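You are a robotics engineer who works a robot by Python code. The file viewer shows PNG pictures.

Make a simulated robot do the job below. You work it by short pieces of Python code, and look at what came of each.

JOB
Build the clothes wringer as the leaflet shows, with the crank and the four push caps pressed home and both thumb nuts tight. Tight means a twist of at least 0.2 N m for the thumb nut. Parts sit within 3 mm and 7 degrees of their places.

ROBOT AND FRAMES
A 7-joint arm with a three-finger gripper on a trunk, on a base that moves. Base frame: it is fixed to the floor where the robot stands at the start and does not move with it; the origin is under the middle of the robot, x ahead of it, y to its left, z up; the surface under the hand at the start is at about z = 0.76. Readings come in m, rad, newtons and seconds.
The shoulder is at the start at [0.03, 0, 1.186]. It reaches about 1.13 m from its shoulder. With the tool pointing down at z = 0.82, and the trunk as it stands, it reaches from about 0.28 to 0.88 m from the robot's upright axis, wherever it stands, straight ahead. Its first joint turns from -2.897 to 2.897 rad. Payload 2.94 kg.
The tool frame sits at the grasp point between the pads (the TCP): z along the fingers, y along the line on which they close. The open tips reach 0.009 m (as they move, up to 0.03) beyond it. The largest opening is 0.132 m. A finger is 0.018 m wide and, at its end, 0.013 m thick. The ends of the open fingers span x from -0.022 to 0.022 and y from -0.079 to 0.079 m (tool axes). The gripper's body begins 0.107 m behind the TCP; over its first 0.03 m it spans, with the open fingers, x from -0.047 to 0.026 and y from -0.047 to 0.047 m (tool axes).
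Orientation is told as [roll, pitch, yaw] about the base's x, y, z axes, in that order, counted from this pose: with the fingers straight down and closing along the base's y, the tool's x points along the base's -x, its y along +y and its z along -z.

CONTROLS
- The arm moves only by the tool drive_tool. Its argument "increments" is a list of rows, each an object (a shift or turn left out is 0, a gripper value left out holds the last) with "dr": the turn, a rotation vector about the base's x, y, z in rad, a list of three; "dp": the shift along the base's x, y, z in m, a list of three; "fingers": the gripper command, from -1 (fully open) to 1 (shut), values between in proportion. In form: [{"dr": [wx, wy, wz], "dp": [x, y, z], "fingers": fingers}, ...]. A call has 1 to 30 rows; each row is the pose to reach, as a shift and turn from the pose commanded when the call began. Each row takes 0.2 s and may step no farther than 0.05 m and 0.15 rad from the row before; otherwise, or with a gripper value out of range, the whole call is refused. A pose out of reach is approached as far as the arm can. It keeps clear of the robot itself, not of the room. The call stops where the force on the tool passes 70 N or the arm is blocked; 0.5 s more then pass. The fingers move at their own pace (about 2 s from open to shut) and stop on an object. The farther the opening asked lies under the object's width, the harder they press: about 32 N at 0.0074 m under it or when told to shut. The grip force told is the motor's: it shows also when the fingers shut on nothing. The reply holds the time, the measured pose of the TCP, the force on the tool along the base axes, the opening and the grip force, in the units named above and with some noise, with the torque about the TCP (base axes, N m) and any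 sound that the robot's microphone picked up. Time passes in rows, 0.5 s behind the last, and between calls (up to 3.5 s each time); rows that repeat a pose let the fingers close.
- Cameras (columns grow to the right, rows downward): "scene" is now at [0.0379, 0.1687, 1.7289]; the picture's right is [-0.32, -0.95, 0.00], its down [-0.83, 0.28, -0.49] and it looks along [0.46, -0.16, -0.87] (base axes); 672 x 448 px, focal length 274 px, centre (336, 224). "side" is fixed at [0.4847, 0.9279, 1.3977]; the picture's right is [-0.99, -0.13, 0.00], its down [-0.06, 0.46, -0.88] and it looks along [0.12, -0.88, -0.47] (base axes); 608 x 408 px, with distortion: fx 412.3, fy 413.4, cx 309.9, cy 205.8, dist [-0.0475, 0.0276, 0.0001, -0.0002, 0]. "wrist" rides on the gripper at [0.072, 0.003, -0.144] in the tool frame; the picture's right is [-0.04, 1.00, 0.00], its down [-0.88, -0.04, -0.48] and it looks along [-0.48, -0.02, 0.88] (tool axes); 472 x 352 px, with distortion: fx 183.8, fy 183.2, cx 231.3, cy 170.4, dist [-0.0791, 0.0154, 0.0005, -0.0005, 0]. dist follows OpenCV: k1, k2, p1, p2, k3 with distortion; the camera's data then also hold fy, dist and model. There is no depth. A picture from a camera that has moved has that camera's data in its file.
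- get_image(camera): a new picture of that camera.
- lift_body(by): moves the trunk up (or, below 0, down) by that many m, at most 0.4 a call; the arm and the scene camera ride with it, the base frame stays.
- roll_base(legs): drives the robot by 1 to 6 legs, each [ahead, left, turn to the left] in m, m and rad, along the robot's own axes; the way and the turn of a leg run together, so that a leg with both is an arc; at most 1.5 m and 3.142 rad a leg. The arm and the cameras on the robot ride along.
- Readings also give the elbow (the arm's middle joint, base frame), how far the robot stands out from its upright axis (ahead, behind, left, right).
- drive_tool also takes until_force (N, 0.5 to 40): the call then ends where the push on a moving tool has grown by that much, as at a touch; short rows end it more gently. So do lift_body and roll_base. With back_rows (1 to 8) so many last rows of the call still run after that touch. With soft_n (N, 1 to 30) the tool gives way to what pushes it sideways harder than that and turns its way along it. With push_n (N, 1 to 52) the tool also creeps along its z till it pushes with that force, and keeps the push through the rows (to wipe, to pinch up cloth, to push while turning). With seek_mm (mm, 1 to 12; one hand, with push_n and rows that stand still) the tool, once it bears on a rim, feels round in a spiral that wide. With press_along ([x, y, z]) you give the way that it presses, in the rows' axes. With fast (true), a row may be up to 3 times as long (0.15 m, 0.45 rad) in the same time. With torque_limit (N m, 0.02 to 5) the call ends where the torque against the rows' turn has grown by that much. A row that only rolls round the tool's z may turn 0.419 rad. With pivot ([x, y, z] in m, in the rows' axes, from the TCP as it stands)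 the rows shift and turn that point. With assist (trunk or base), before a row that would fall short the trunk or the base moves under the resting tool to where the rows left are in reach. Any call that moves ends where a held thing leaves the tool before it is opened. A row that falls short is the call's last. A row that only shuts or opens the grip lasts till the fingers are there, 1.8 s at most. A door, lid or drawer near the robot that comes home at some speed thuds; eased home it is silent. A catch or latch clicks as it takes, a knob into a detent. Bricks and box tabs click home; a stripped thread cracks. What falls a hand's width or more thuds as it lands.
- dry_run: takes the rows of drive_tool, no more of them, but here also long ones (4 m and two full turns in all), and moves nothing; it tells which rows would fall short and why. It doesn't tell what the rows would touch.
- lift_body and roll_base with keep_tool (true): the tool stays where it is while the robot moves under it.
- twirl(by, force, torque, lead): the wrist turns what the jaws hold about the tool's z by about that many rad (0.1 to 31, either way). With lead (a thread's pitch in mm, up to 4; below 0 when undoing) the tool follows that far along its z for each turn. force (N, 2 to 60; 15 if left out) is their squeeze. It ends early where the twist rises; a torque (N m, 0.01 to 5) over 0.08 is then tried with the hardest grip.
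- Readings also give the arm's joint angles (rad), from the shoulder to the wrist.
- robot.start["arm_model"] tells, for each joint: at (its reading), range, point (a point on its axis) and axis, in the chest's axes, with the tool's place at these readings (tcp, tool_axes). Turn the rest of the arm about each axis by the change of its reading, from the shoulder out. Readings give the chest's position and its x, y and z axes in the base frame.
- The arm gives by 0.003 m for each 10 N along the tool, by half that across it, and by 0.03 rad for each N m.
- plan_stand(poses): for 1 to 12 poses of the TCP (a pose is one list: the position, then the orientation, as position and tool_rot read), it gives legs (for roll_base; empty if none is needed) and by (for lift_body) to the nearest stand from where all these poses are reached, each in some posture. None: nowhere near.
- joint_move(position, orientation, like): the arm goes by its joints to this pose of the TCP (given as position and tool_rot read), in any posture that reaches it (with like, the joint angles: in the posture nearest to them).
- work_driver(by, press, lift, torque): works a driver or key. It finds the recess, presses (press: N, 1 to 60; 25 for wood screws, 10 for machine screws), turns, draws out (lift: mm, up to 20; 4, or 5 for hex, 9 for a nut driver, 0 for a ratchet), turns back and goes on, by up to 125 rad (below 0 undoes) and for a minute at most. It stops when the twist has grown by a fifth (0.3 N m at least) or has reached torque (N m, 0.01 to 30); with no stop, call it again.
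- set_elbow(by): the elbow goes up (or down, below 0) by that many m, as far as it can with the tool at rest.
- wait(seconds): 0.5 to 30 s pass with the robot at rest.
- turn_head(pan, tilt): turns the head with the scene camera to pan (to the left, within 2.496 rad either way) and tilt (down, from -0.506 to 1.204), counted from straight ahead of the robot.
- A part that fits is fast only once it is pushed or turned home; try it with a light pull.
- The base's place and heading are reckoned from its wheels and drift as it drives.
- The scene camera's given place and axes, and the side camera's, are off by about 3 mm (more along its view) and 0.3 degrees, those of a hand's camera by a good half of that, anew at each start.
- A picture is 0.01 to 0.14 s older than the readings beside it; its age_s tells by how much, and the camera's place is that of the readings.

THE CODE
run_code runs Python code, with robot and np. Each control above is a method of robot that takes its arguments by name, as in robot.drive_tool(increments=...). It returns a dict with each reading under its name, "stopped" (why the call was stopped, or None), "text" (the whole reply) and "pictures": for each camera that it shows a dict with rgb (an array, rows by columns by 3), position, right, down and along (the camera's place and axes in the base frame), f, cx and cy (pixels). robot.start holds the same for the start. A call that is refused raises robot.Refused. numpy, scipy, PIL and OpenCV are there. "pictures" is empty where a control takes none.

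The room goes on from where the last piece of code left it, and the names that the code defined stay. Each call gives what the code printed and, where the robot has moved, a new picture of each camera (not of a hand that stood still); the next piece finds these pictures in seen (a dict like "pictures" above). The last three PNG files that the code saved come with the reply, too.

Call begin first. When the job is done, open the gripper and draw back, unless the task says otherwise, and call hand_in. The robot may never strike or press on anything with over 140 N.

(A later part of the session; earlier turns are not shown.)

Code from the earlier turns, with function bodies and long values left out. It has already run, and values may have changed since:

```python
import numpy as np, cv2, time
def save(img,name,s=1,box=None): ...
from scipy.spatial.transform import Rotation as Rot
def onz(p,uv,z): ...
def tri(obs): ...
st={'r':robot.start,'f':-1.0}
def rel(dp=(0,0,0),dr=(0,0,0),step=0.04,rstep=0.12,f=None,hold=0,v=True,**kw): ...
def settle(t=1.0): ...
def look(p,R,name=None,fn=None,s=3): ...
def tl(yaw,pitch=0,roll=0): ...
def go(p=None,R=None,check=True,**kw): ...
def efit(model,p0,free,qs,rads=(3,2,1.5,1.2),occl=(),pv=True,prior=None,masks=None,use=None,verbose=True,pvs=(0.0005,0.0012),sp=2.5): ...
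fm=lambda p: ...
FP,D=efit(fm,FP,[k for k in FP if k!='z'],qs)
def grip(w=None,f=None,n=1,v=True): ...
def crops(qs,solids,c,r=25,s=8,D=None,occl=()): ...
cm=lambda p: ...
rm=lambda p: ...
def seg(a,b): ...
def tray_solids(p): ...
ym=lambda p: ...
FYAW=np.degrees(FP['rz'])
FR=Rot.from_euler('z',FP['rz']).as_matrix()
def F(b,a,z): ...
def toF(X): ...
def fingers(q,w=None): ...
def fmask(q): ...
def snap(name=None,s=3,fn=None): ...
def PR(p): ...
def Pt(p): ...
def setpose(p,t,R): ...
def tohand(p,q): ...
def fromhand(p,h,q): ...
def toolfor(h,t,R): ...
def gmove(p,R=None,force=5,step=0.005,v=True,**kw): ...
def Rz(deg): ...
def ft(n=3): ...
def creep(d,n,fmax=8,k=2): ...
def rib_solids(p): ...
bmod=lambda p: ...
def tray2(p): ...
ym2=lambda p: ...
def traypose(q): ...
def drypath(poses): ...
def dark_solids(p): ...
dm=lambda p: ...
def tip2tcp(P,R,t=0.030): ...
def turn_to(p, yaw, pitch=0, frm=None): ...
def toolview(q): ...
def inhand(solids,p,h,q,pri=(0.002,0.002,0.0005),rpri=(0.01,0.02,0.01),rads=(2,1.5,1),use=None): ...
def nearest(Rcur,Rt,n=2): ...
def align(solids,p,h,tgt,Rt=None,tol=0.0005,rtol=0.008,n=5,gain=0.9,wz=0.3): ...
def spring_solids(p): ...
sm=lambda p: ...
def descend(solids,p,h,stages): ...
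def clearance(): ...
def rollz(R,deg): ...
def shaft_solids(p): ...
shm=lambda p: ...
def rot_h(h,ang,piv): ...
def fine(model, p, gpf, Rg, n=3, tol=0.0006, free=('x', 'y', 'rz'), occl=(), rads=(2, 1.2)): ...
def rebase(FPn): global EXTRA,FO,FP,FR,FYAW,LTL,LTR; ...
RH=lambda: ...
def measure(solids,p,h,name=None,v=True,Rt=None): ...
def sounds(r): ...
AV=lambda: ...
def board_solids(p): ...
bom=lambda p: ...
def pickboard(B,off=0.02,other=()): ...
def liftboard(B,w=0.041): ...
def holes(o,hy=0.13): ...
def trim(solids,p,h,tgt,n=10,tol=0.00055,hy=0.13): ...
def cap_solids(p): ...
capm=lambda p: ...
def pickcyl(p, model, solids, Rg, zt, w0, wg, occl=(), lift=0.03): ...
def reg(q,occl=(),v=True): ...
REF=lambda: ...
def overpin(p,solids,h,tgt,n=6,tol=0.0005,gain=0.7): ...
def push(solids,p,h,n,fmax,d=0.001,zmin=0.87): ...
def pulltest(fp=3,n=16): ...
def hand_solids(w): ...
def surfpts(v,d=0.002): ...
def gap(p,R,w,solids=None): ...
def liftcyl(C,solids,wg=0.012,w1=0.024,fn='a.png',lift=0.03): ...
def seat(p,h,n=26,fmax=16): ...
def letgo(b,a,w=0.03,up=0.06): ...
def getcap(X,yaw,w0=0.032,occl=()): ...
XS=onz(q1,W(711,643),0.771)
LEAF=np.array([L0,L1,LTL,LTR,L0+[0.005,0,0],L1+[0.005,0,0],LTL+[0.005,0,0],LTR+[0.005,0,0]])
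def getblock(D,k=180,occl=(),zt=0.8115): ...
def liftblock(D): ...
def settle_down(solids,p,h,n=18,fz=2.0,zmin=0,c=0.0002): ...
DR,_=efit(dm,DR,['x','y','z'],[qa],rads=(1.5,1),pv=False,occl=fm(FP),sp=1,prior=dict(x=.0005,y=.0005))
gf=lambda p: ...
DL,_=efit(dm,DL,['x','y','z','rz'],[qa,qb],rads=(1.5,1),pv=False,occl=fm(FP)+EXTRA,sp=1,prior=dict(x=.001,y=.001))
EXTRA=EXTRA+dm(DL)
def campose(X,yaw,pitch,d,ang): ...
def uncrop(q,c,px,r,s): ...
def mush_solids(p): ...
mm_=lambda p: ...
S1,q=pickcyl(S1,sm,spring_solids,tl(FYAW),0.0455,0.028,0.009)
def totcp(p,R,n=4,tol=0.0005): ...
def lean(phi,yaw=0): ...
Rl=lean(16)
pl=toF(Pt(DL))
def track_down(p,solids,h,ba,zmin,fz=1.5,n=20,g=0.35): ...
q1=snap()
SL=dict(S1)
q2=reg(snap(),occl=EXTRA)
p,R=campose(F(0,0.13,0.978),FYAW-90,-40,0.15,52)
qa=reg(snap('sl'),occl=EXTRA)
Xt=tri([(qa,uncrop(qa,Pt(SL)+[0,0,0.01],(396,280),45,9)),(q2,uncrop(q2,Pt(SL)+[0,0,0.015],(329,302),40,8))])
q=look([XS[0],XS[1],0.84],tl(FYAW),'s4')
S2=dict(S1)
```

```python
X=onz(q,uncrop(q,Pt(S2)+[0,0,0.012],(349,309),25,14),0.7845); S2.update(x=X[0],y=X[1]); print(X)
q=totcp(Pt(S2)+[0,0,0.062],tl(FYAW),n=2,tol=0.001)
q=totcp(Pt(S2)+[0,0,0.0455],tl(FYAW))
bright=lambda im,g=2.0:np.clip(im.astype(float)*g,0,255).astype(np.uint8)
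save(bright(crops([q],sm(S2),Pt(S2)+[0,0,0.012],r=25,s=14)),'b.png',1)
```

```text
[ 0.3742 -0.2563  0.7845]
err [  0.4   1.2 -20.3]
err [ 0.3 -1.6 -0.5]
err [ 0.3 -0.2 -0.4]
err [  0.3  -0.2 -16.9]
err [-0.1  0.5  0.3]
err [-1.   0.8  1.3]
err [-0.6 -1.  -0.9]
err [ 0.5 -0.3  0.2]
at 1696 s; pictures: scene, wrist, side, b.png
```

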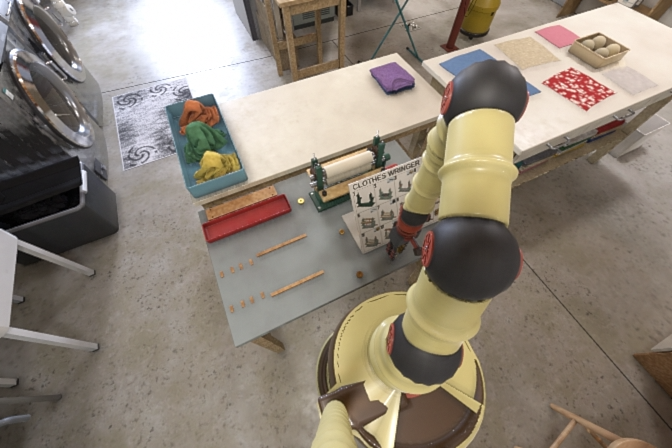

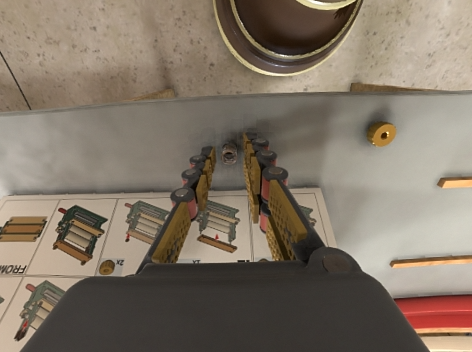

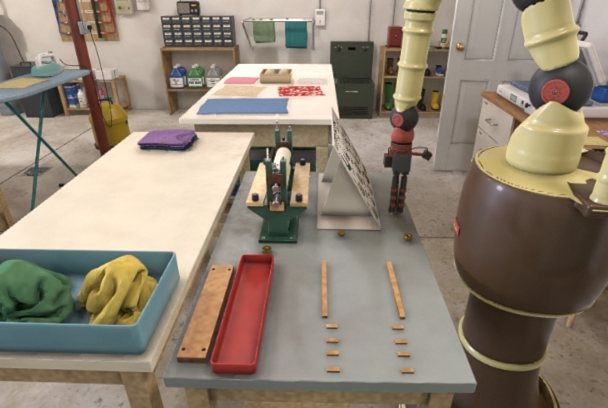

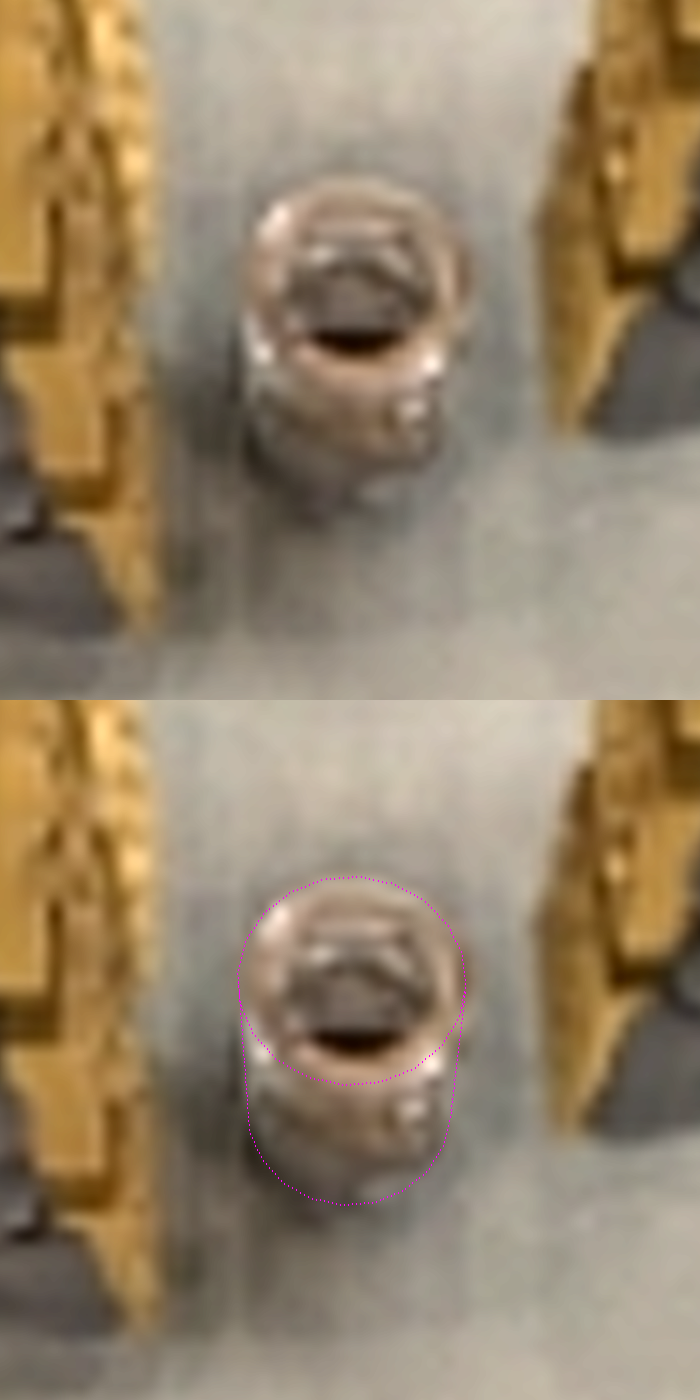

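```python
grip(0.02,v=False); grip(0.0095,n=2); settle(); q1=snap()
h0=tohand(S2,q1); print(h0[0])
rel([0,0,0.01],step=0.003,v=False); settle(); q2=snap()
hS=(np.array([0.0,0.0003,h0[0][2]]),np.diag([-1.,1,-1]))
o=fromhand(S2,hS,q2)
save(bright(crops([q2],sm(o),Pt(o)+[0,0,0.012],r=25,s=14)),'b.png',1)
assert 0.013<q2['raw']['w']<0.017
go([0.374,-0.256,0.90],tl(FYAW),v=False)
go([0.38,-0.26,1.125],tl(FYAW),v=False)
go(F(-0.06,-0.12,1.125),tl(FYAW),v=False)
pr=toF(Pt(DR))
go(F(pr[0],pr[1]+0.003,1.05)-Rl@hS[0],Rl,v=False)
q,o=overpin(S2,spring_solids,hS,[pr[0],pr[1]+0.003,1.003],n=2,tol=0.001)
DR2,_=efit(dm,DR,['x','y'],[q],rads=(1.5,1),pv=False,occl=fm(FP)+sm(o),sp=1,prior=dict(x=.001,y=.001)); print(toF(Pt(DR2)))
save(crops([q],sm(o)+fm(FP)+dm(DR),Pt(o),r=45,s=8),'a.png',1)
```

```text
p [ 0.3733 -0.2567  0.8048] rpy [0.003 0.006 0.117] F [0.1, 0.1, 0.3] T [-0.01, -0.01, -0.01] w 0.0163 24.5 stop: None ['mean force: [0.16, -0.16, -0.09]', "joints allow a turn about the tool's z of: [6.283, -5.236]"]
[-0.0011  0.0008  0.0451]
obj in frame [-0.0015 -0.128   1.0509] rot mrad [-281.    2.   -2.] F [-0.1  0.1 -0.1] T [-0.01 -0.04  0.  ]
obj in frame [ 0.0017 -0.1281  1.0015] rot mrad [-280.    3.   -2.] F [ 0.3  0.4 -0.1] T [ 0.02 -0.02  0.01]
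obj in frame [ 0.0009 -0.1276  1.003 ] rot mrad [-281.    4.   -3.] F [-0.4 -0.1  0. ] T [0.01 0.02 0.02]
x=0.7400(0.4) y=-0.3162(0.3) n [95]
[ 0.0009 -0.1306  0.9307]
at 1715 s; pictures: scene, wrist, side, b.png, a.png
```

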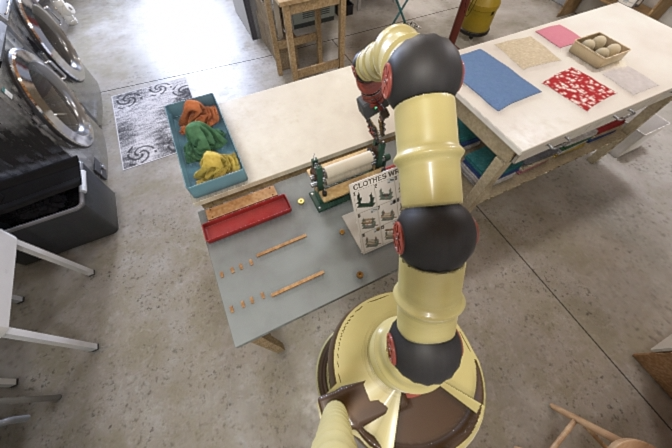

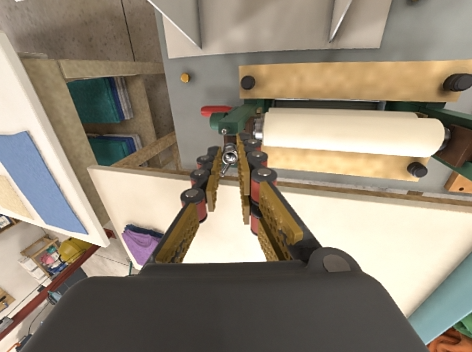

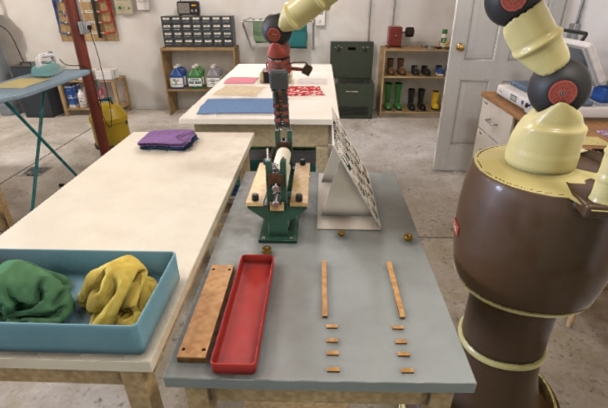

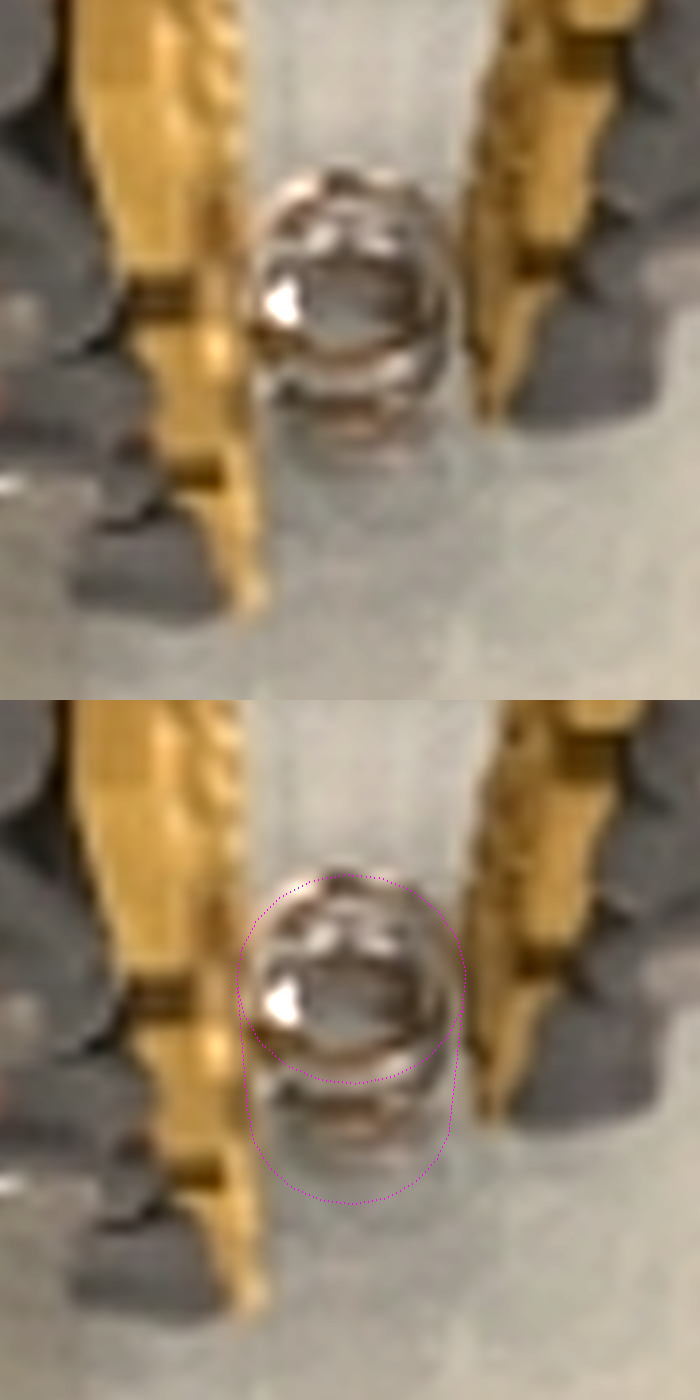

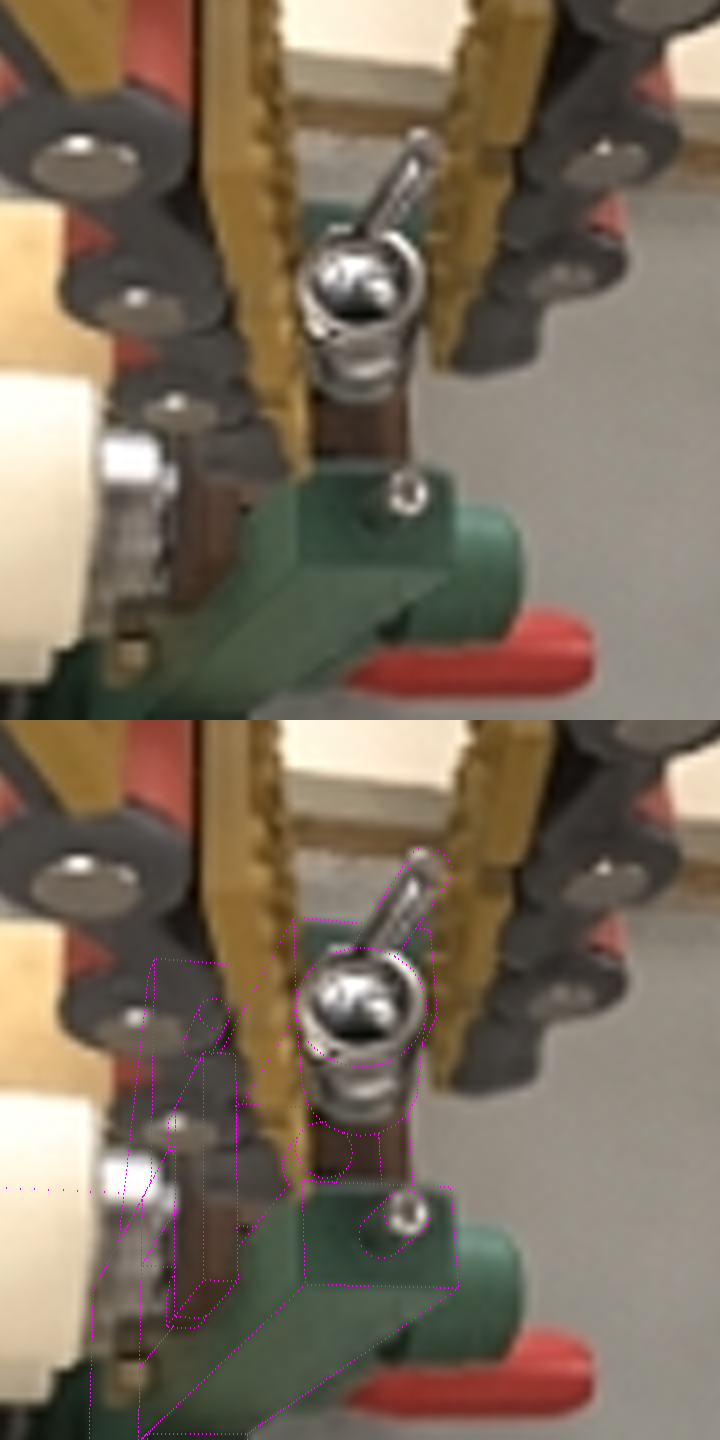

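```python
rel([0,0,0.045],step=0.01,v=False)
go(F(0.032,-0.04,1.05)-Rl@hS[0],Rl,v=False)
settle(); qs=[snap() for i in range(4)]
qm=dict(qs[0]); qm['rgb']=np.mean([x['rgb'] for x in qs],0).round().astype(np.uint8)
o=fromhand(S2,hS,qm)
h2=(hS[0]+[-0.0015,0,0],Rot.from_rotvec([0,-0.06,0]).as_matrix()@hS[1]); o2=fromhand(S2,h2,qm)
save(np.hstack([crops([qm],sm(o),Pt(o)+[0,0,0.012],r=20,s=18),crops([qm],sm(o2),Pt(o)+[0,0,0.012],r=20,s=18)]),'a.png',1)
```

```text
at 1719 s; pictures: scene, wrist, side, a.png
```

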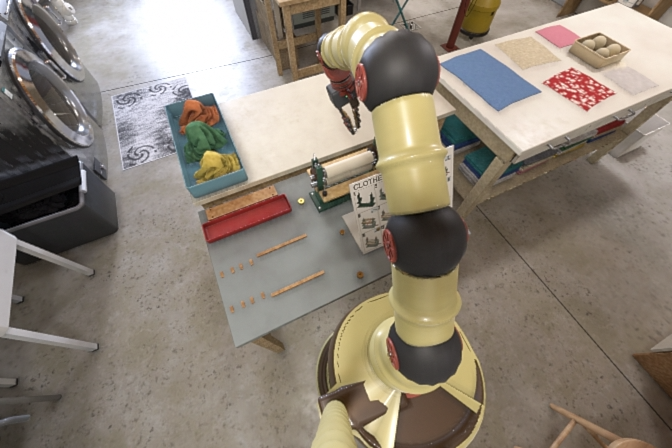

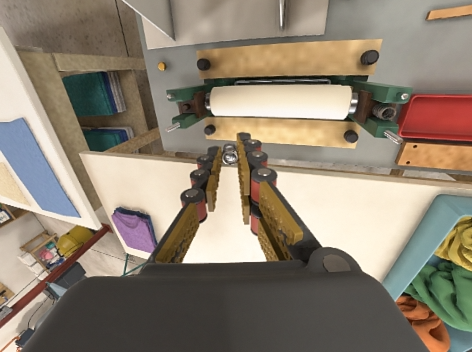

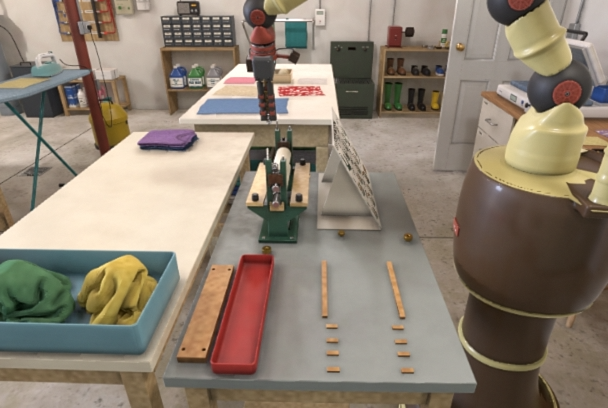

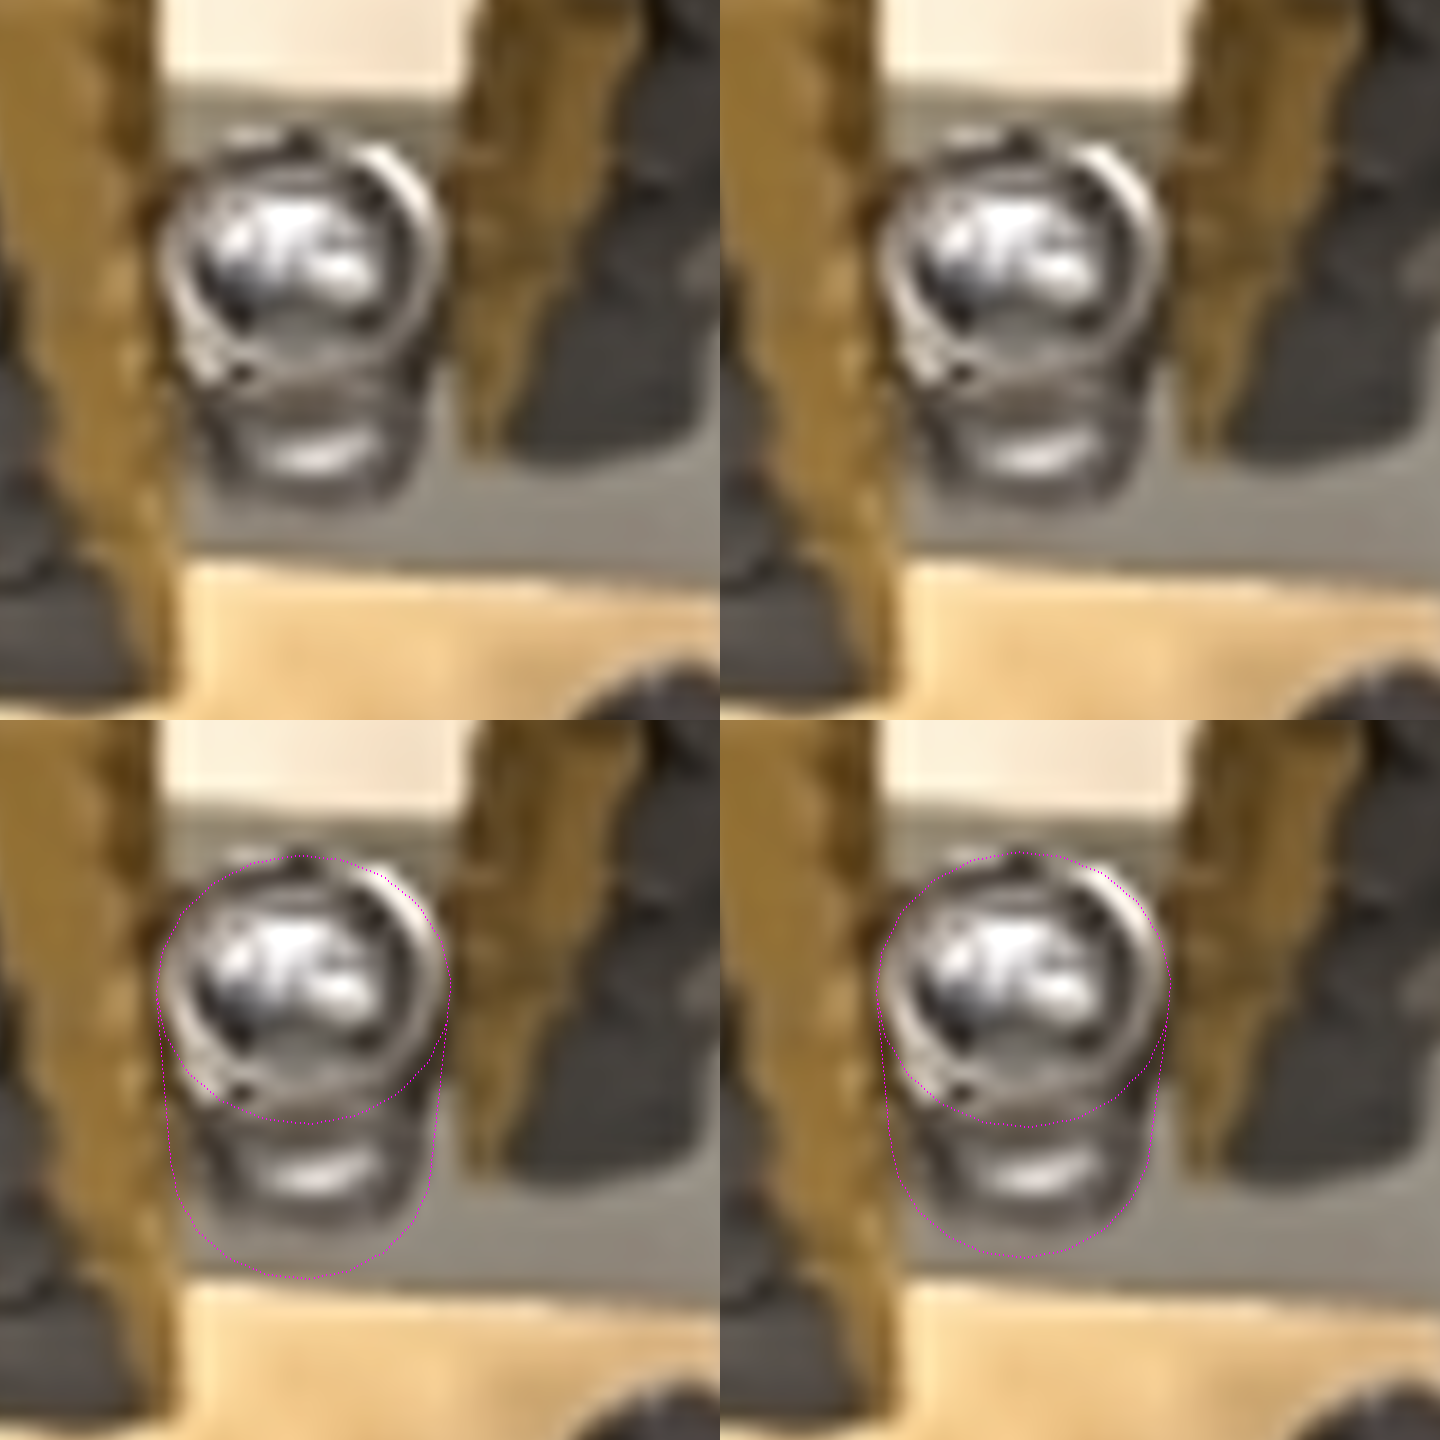

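```python
go(F(-0.04,-0.02,1.05)-Rl@hS[0],Rl,v=False)
settle(); qs=[snap() for i in range(4)]
qm=dict(qs[0]); qm['rgb']=np.mean([x['rgb'] for x in qs],0).round().astype(np.uint8)
o=fromhand(S2,hS,qm); o2=fromhand(S2,h2,qm)
save(np.hstack([crops([qm],sm(o),Pt(o)+[0,0,0.012],r=20,s=18),crops([qm],sm(o2),Pt(o)+[0,0,0.012],r=20,s=18)]),'a.png',1)
```

```text
at 1721 s; pictures: scene, wrist, side, a.png
```

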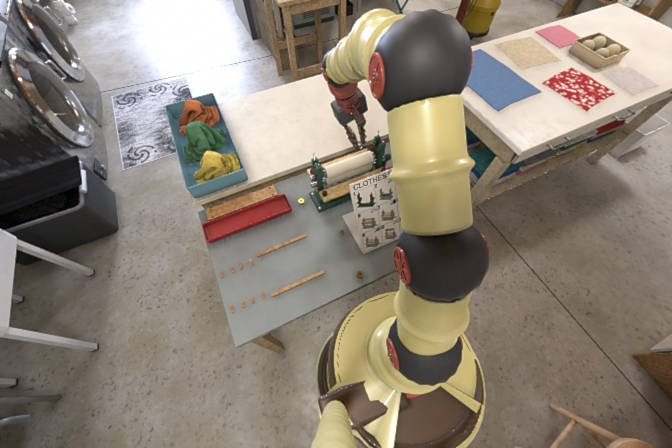

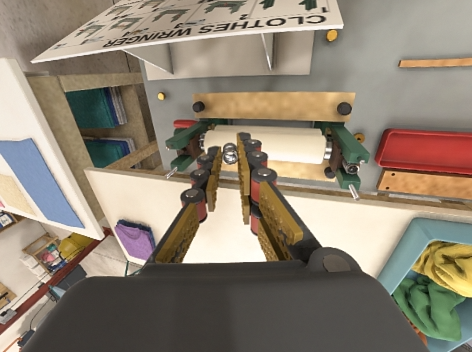

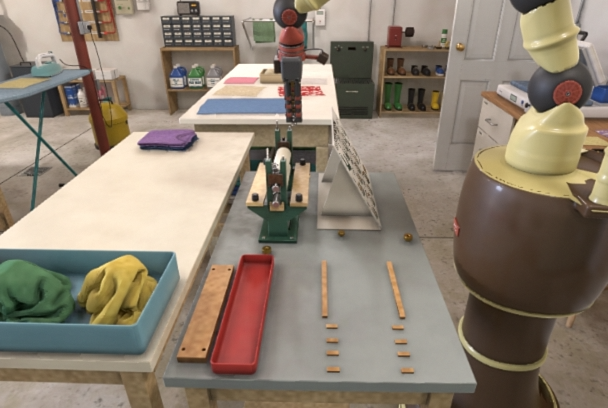

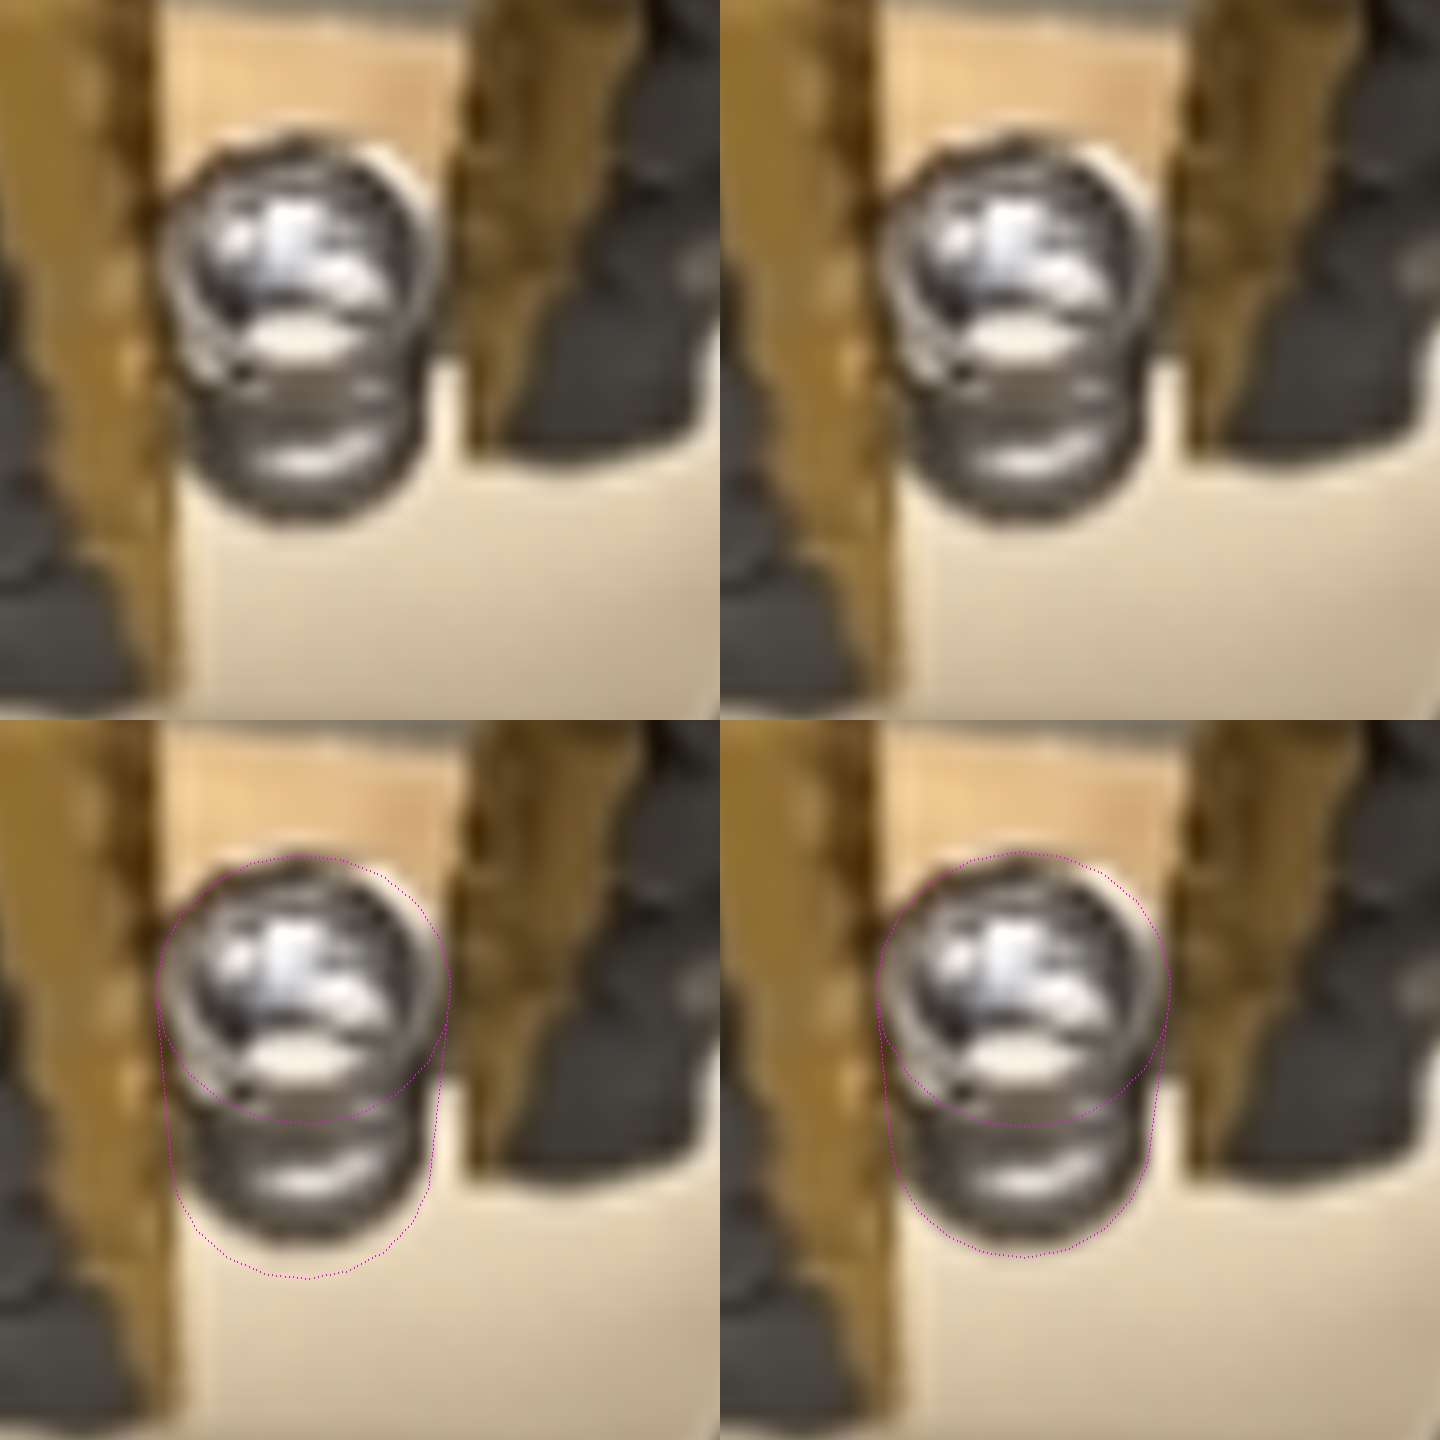

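```python
hS=h2
go(F(pr[0],pr[1]+0.003,1.05)-Rl@hS[0],Rl,v=False)
q,o=overpin(S2,spring_solids,hS,[pr[0],pr[1]+0.003,1.003],n=2,tol=0.001)
ok,q,o=descend(spring_solids,S2,hS,[(0.988,0.002,2.5),(0.979,0.001,2.5)]); print(ok)
if ok:
    q,o=overpin(S2,spring_solids,hS,[pr[0]-0.0002,pr[1]+0.0007,0.978],n=6,tol=0.0005)
    q,o=track_down(S2,spring_solids,hS,[pr[0]-0.0002,pr[1]+0.0003],0.9687)
save(crops([q],sm(o)+fm(FP)+dm(DR),Pt(o),r=45,s=8),'a.png',1)
```

```text
obj in frame [ 0.0011 -0.1292  1.0458] rot mrad [-277.  -61.    7.] F [-0.1  0.   0.1] T [ 0.02 -0.02 -0.01]
obj in frame [ 0.0007 -0.1253  1.0057] rot mrad [-278.  -60.    7.] F [-0.3 -0.2 -0.1] T [-0.04  0.01 -0.01]
obj in frame [ 0.0005 -0.1268  1.0034] rot mrad [-278.  -59.    6.] F [-0.3  0.3  0.1] T [-0.02  0.01 -0.01]
obj in frame [ 0.0016 -0.1278  0.9876] rot mrad [-277.  -60.    7.] F [ 0.   0.  -0.1] T [-0.02 -0.02  0.05]
obj in frame [ 0.0006 -0.1279  0.9788] rot mrad [-276.  -59.    7.] F [0.2 0.3 0.1] T [0.02 0.01 0.  ]
True
obj in frame [ 0.0006 -0.1279  0.9788] rot mrad [-276.  -59.    7.] F [0.2 0.  0.1] T [-0.02 -0.02 -0.03]
obj in frame [ 0.0017 -0.1284  0.9781] rot mrad [-276.  -60.    7.] F [-0.1 -0.2  0. ] T [0.   0.   0.03]
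obj in frame [ 0.0006 -0.1298  0.9777] rot mrad [-276.  -59.    7.] F [-0.3  0.2  0.1] T [-0.01  0.02  0.03]
obj in frame [ 0.0008 -0.1299  0.9771] rot mrad [-277.  -61.    7.] F [0.3 0.  0.1] T [-0.   -0.01 -0.02]
obj in frame [ 0.0012 -0.1302  0.9756] rot mrad [-276.  -59.    6.] F [ 0.2  0.3 -0.2] T [-0.01 -0.02  0.01]
obj in frame [ 0.0007 -0.1301  0.9751] rot mrad [-277.  -60.    7.] F [ 0.1 -0.  -0.4] T [ 0.02 -0.    0.03]
obj in frame [ 0.0009 -0.1304  0.9743] rot mrad [-276.  -60.    7.] F [0.3 0.1 0. ] T [-0.01  0.    0.  ]
obj in frame [ 0.0006 -0.1304  0.9731] rot mrad [-277.  -61.    7.] F [-0.1  0.1 -0.3] T [-0.02  0.    0.  ]
obj in frame [ 0.     -0.1303  0.9723] rot mrad [-277.  -60.    6.] F [ 0.1 -0.2  0.1] T [-0.01 -0.03  0.02]
obj in frame [ 0.0005 -0.1306  0.9714] rot mrad [-277.  -60.    6.] F [0.1 0.2 0.1] T [ 0.    0.01 -0.01]
obj in frame [ 0.0004 -0.1298  0.9697] rot mrad [-277.  -61.    7.] F [0.1 0.3 0.2] T [-0.02  0.    0.01]
obj in frame [ 0.0006 -0.1299  0.969 ] rot mrad [-277.  -61.    7.] F [-0.  -0.4 -0.5] T [-0.03  0.01 -0.01]
obj in frame [ 0.0006 -0.1299  0.969 ] rot mrad [-277.  -61.    7.] F [ 0.1 -0.4 -0.1] T [ 0.01 -0.03  0.01]
obj in frame [ 0.0003 -0.13    0.9678] rot mrad [-278.  -60.    7.] F [-0.1 -0.5  1.8] T [-0.02  0.   -0.01]
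at 1752 s; pictures: scene, wrist, side, a.png
```

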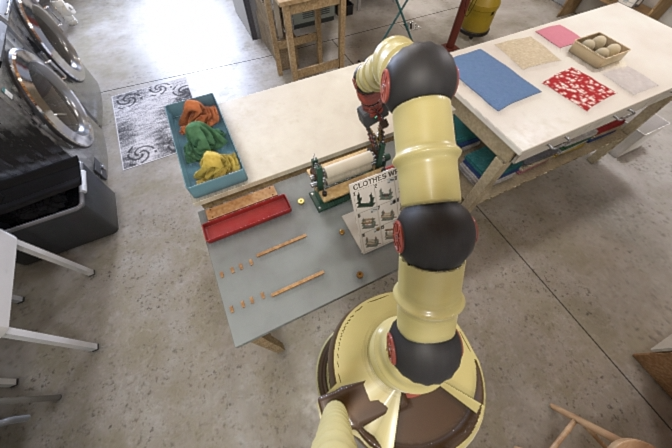

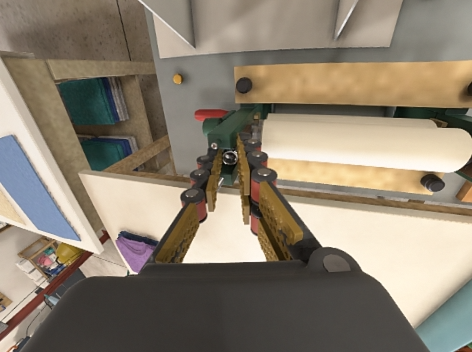

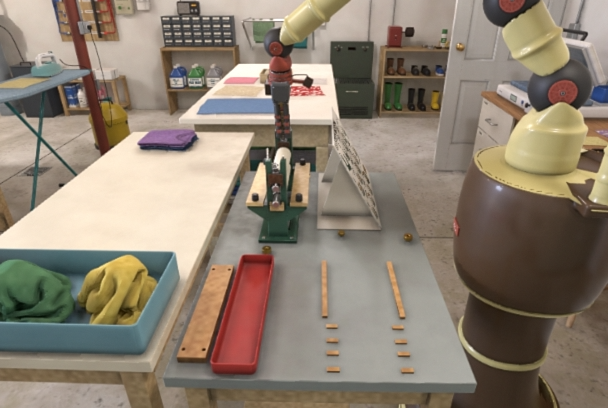

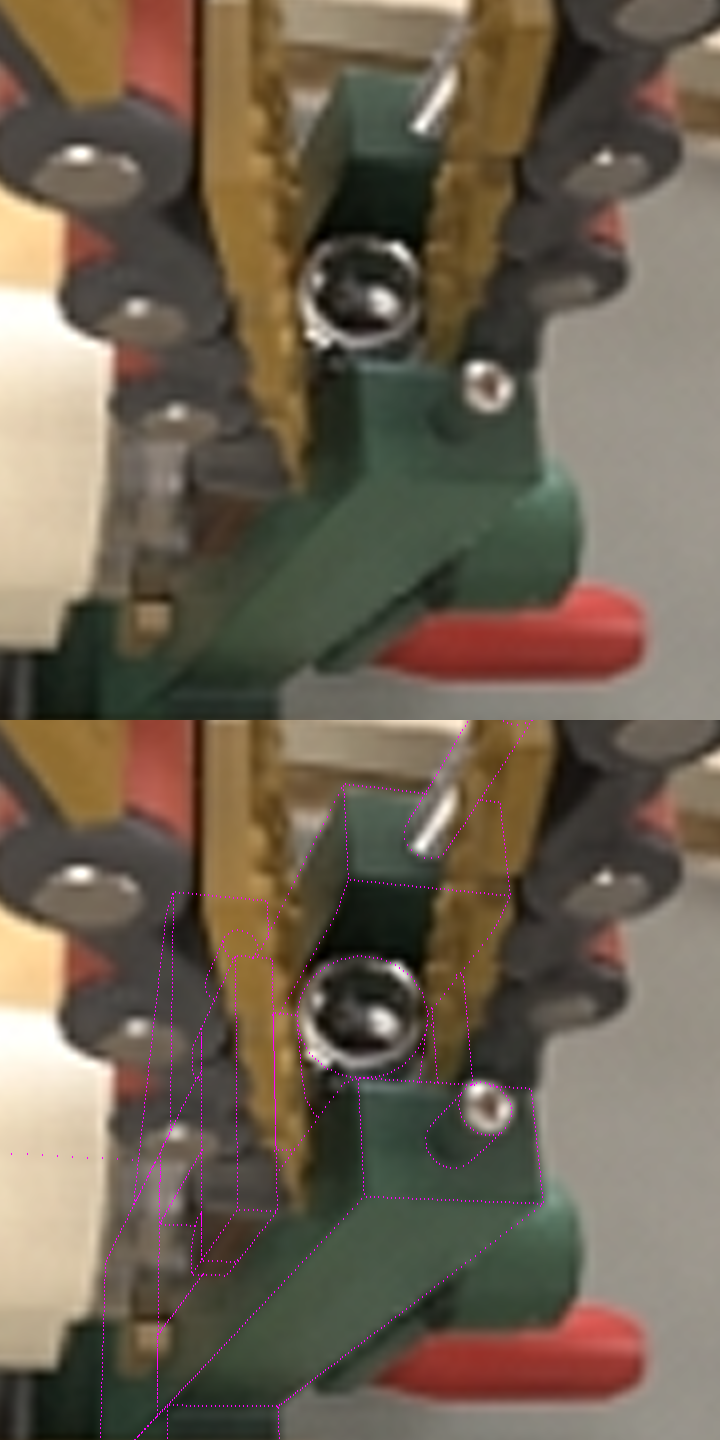

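```python
rel([0,0,0.0007],v=False)
grip(0.019,n=2); grip(0.026,n=2); settle(); q1=snap(); print(ft(1),sounds(st['r']))
SR=dict(S1); SR.update(zip('xyz',F(pr[0],pr[1],0.9648))); SR.update(rx=0,ry=0)
r=rel(FR@[0,0.004,0.05],step=0.003,until_force=3,v=False)
settle(); q2=reg(snap(),occl=EXTRA)
go(F(0,-0.15,1.10),tl(FYAW+30),v=False); grip(0.10,v=False)
p,R=campose(F(0,-0.13,0.978),FYAW+90,-35,0.16,48); print(toF(p),gap(p,R,0.10,fm(FP)+EXTRA+[LEAF]))
drypath([(p+FR@[0,-0.02,0.06],R),(p,R)])
save(crops([q1,q2],sm(SR)+fm(FP)+dm(DR),Pt(SR)+[0,0,0.015],r=40,s=8),'a.png',1)
```

```text
p [ 0.7376 -0.3042  1.0119] rpy [-0.274  0.002  0.118] F [-0.7, -0.1, -0.6] T [0.0, -0.02, 0.04] w 0.0191 0.3 stop: None ['mean force: [0.15, 0.09, 0.36]', "joints allow a turn about the tool's z of: [3.142, -2.793]"]
p [ 0.7369 -0.3041  1.012 ] rpy [-0.274  0.002  0.118] F [0.0, 0.0, 0.5] T [0.0, 0.02, 0.03] w 0.0265 0.0 stop: None ['mean force: [0.09, -0.02, 0.19]', "joints allow a turn about the tool's z of: [3.142, -2.793]"]
(array([0.0137, 0.2904, 0.01  ]), array([ 0.0298, -0.0035, -0.03  ])) []
reg dTCP mm [-1.5 -0.1 -0.8] mrad [ 0.1  1.3 -2.4]
[ 0.003  -0.1073  1.0084] {'two': 19.0, 'thumb': 25.0, 'two_up': 27.0, 'thumb_up': 27.0, 'palm': 54.0, 'body': 64.0, 'cam': 69.0}
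4 every row is in reach
at 1763 s; pictures: scene, wrist, side, a.png
```

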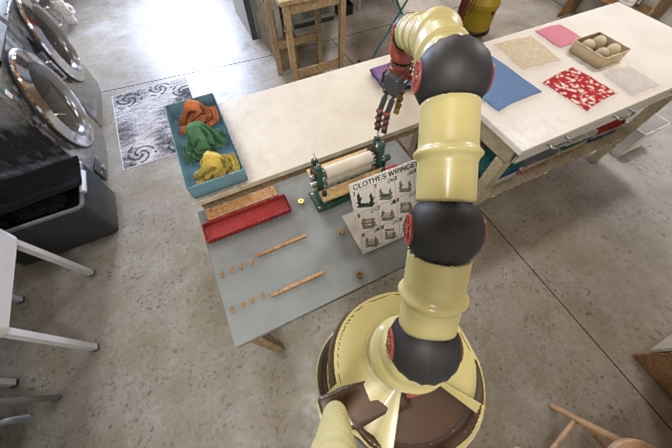

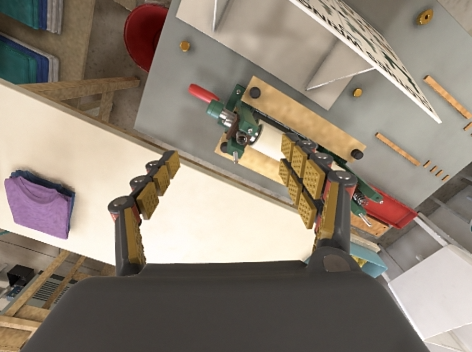

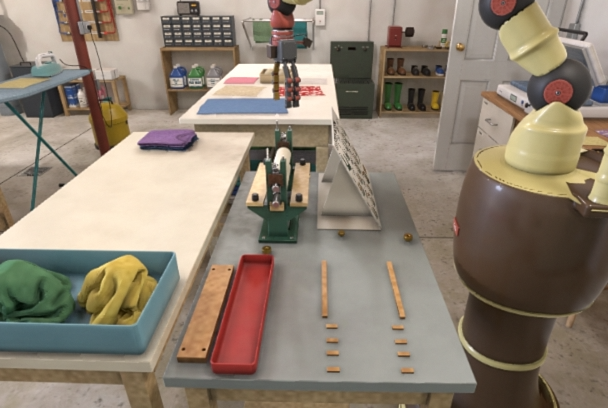

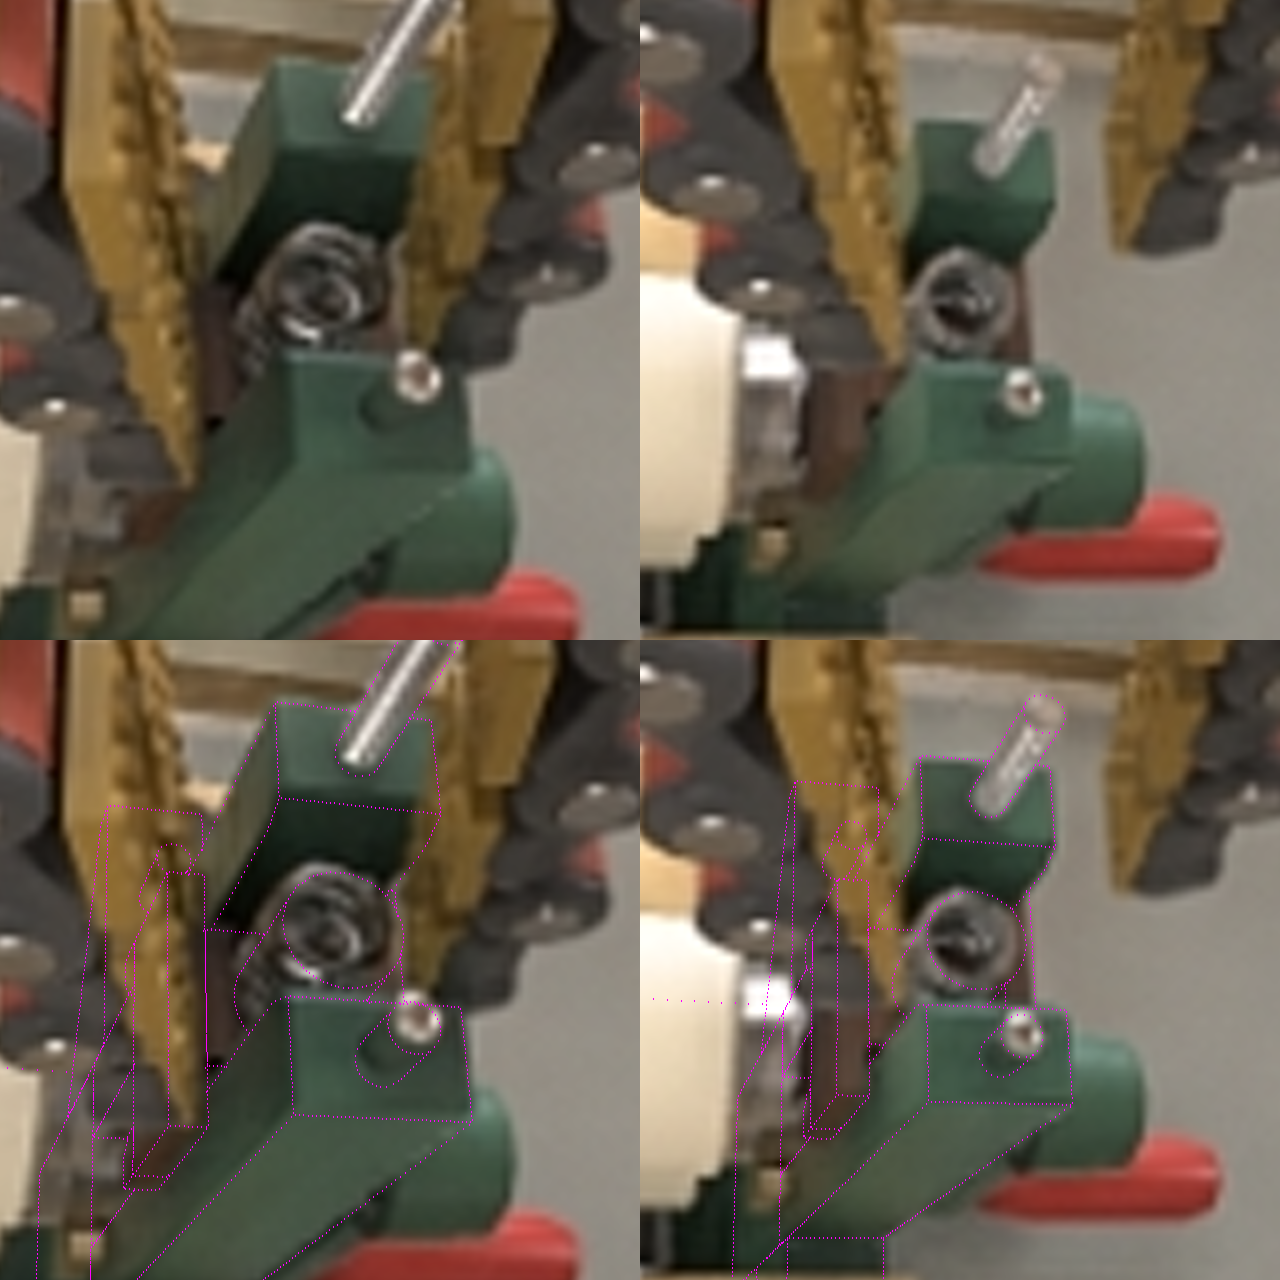

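```python
go(p+FR@[0,-0.02,0.06],R,v=False); clearance()
r=gmove(p,R,force=3,step=0.005,v=False); settle(1); qa=reg(snap('sr'),occl=EXTRA); clearance()
save(crops([qa],sm(SR)+fm(FP)+dm(DR),Pt(SR)+[0,0,0.01],r=45,s=9),'a.png',1)
```

```text
forearm axis to leaflet top 0.296, hand axis 0.202 joints [0.506, 0.993, 0.084, 0.855, 0.487, 1.585, -2.272]
reg dTCP mm [-1.1 -0.7 -0.4] mrad [ 1.3 -1.  -2.5]
forearm axis to leaflet top 0.251, hand axis 0.170 joints [0.487, 0.986, 0.147, 0.918, 0.496, 1.473, -2.32]
at 1771 s; pictures: scene, wrist, side, a.png
```

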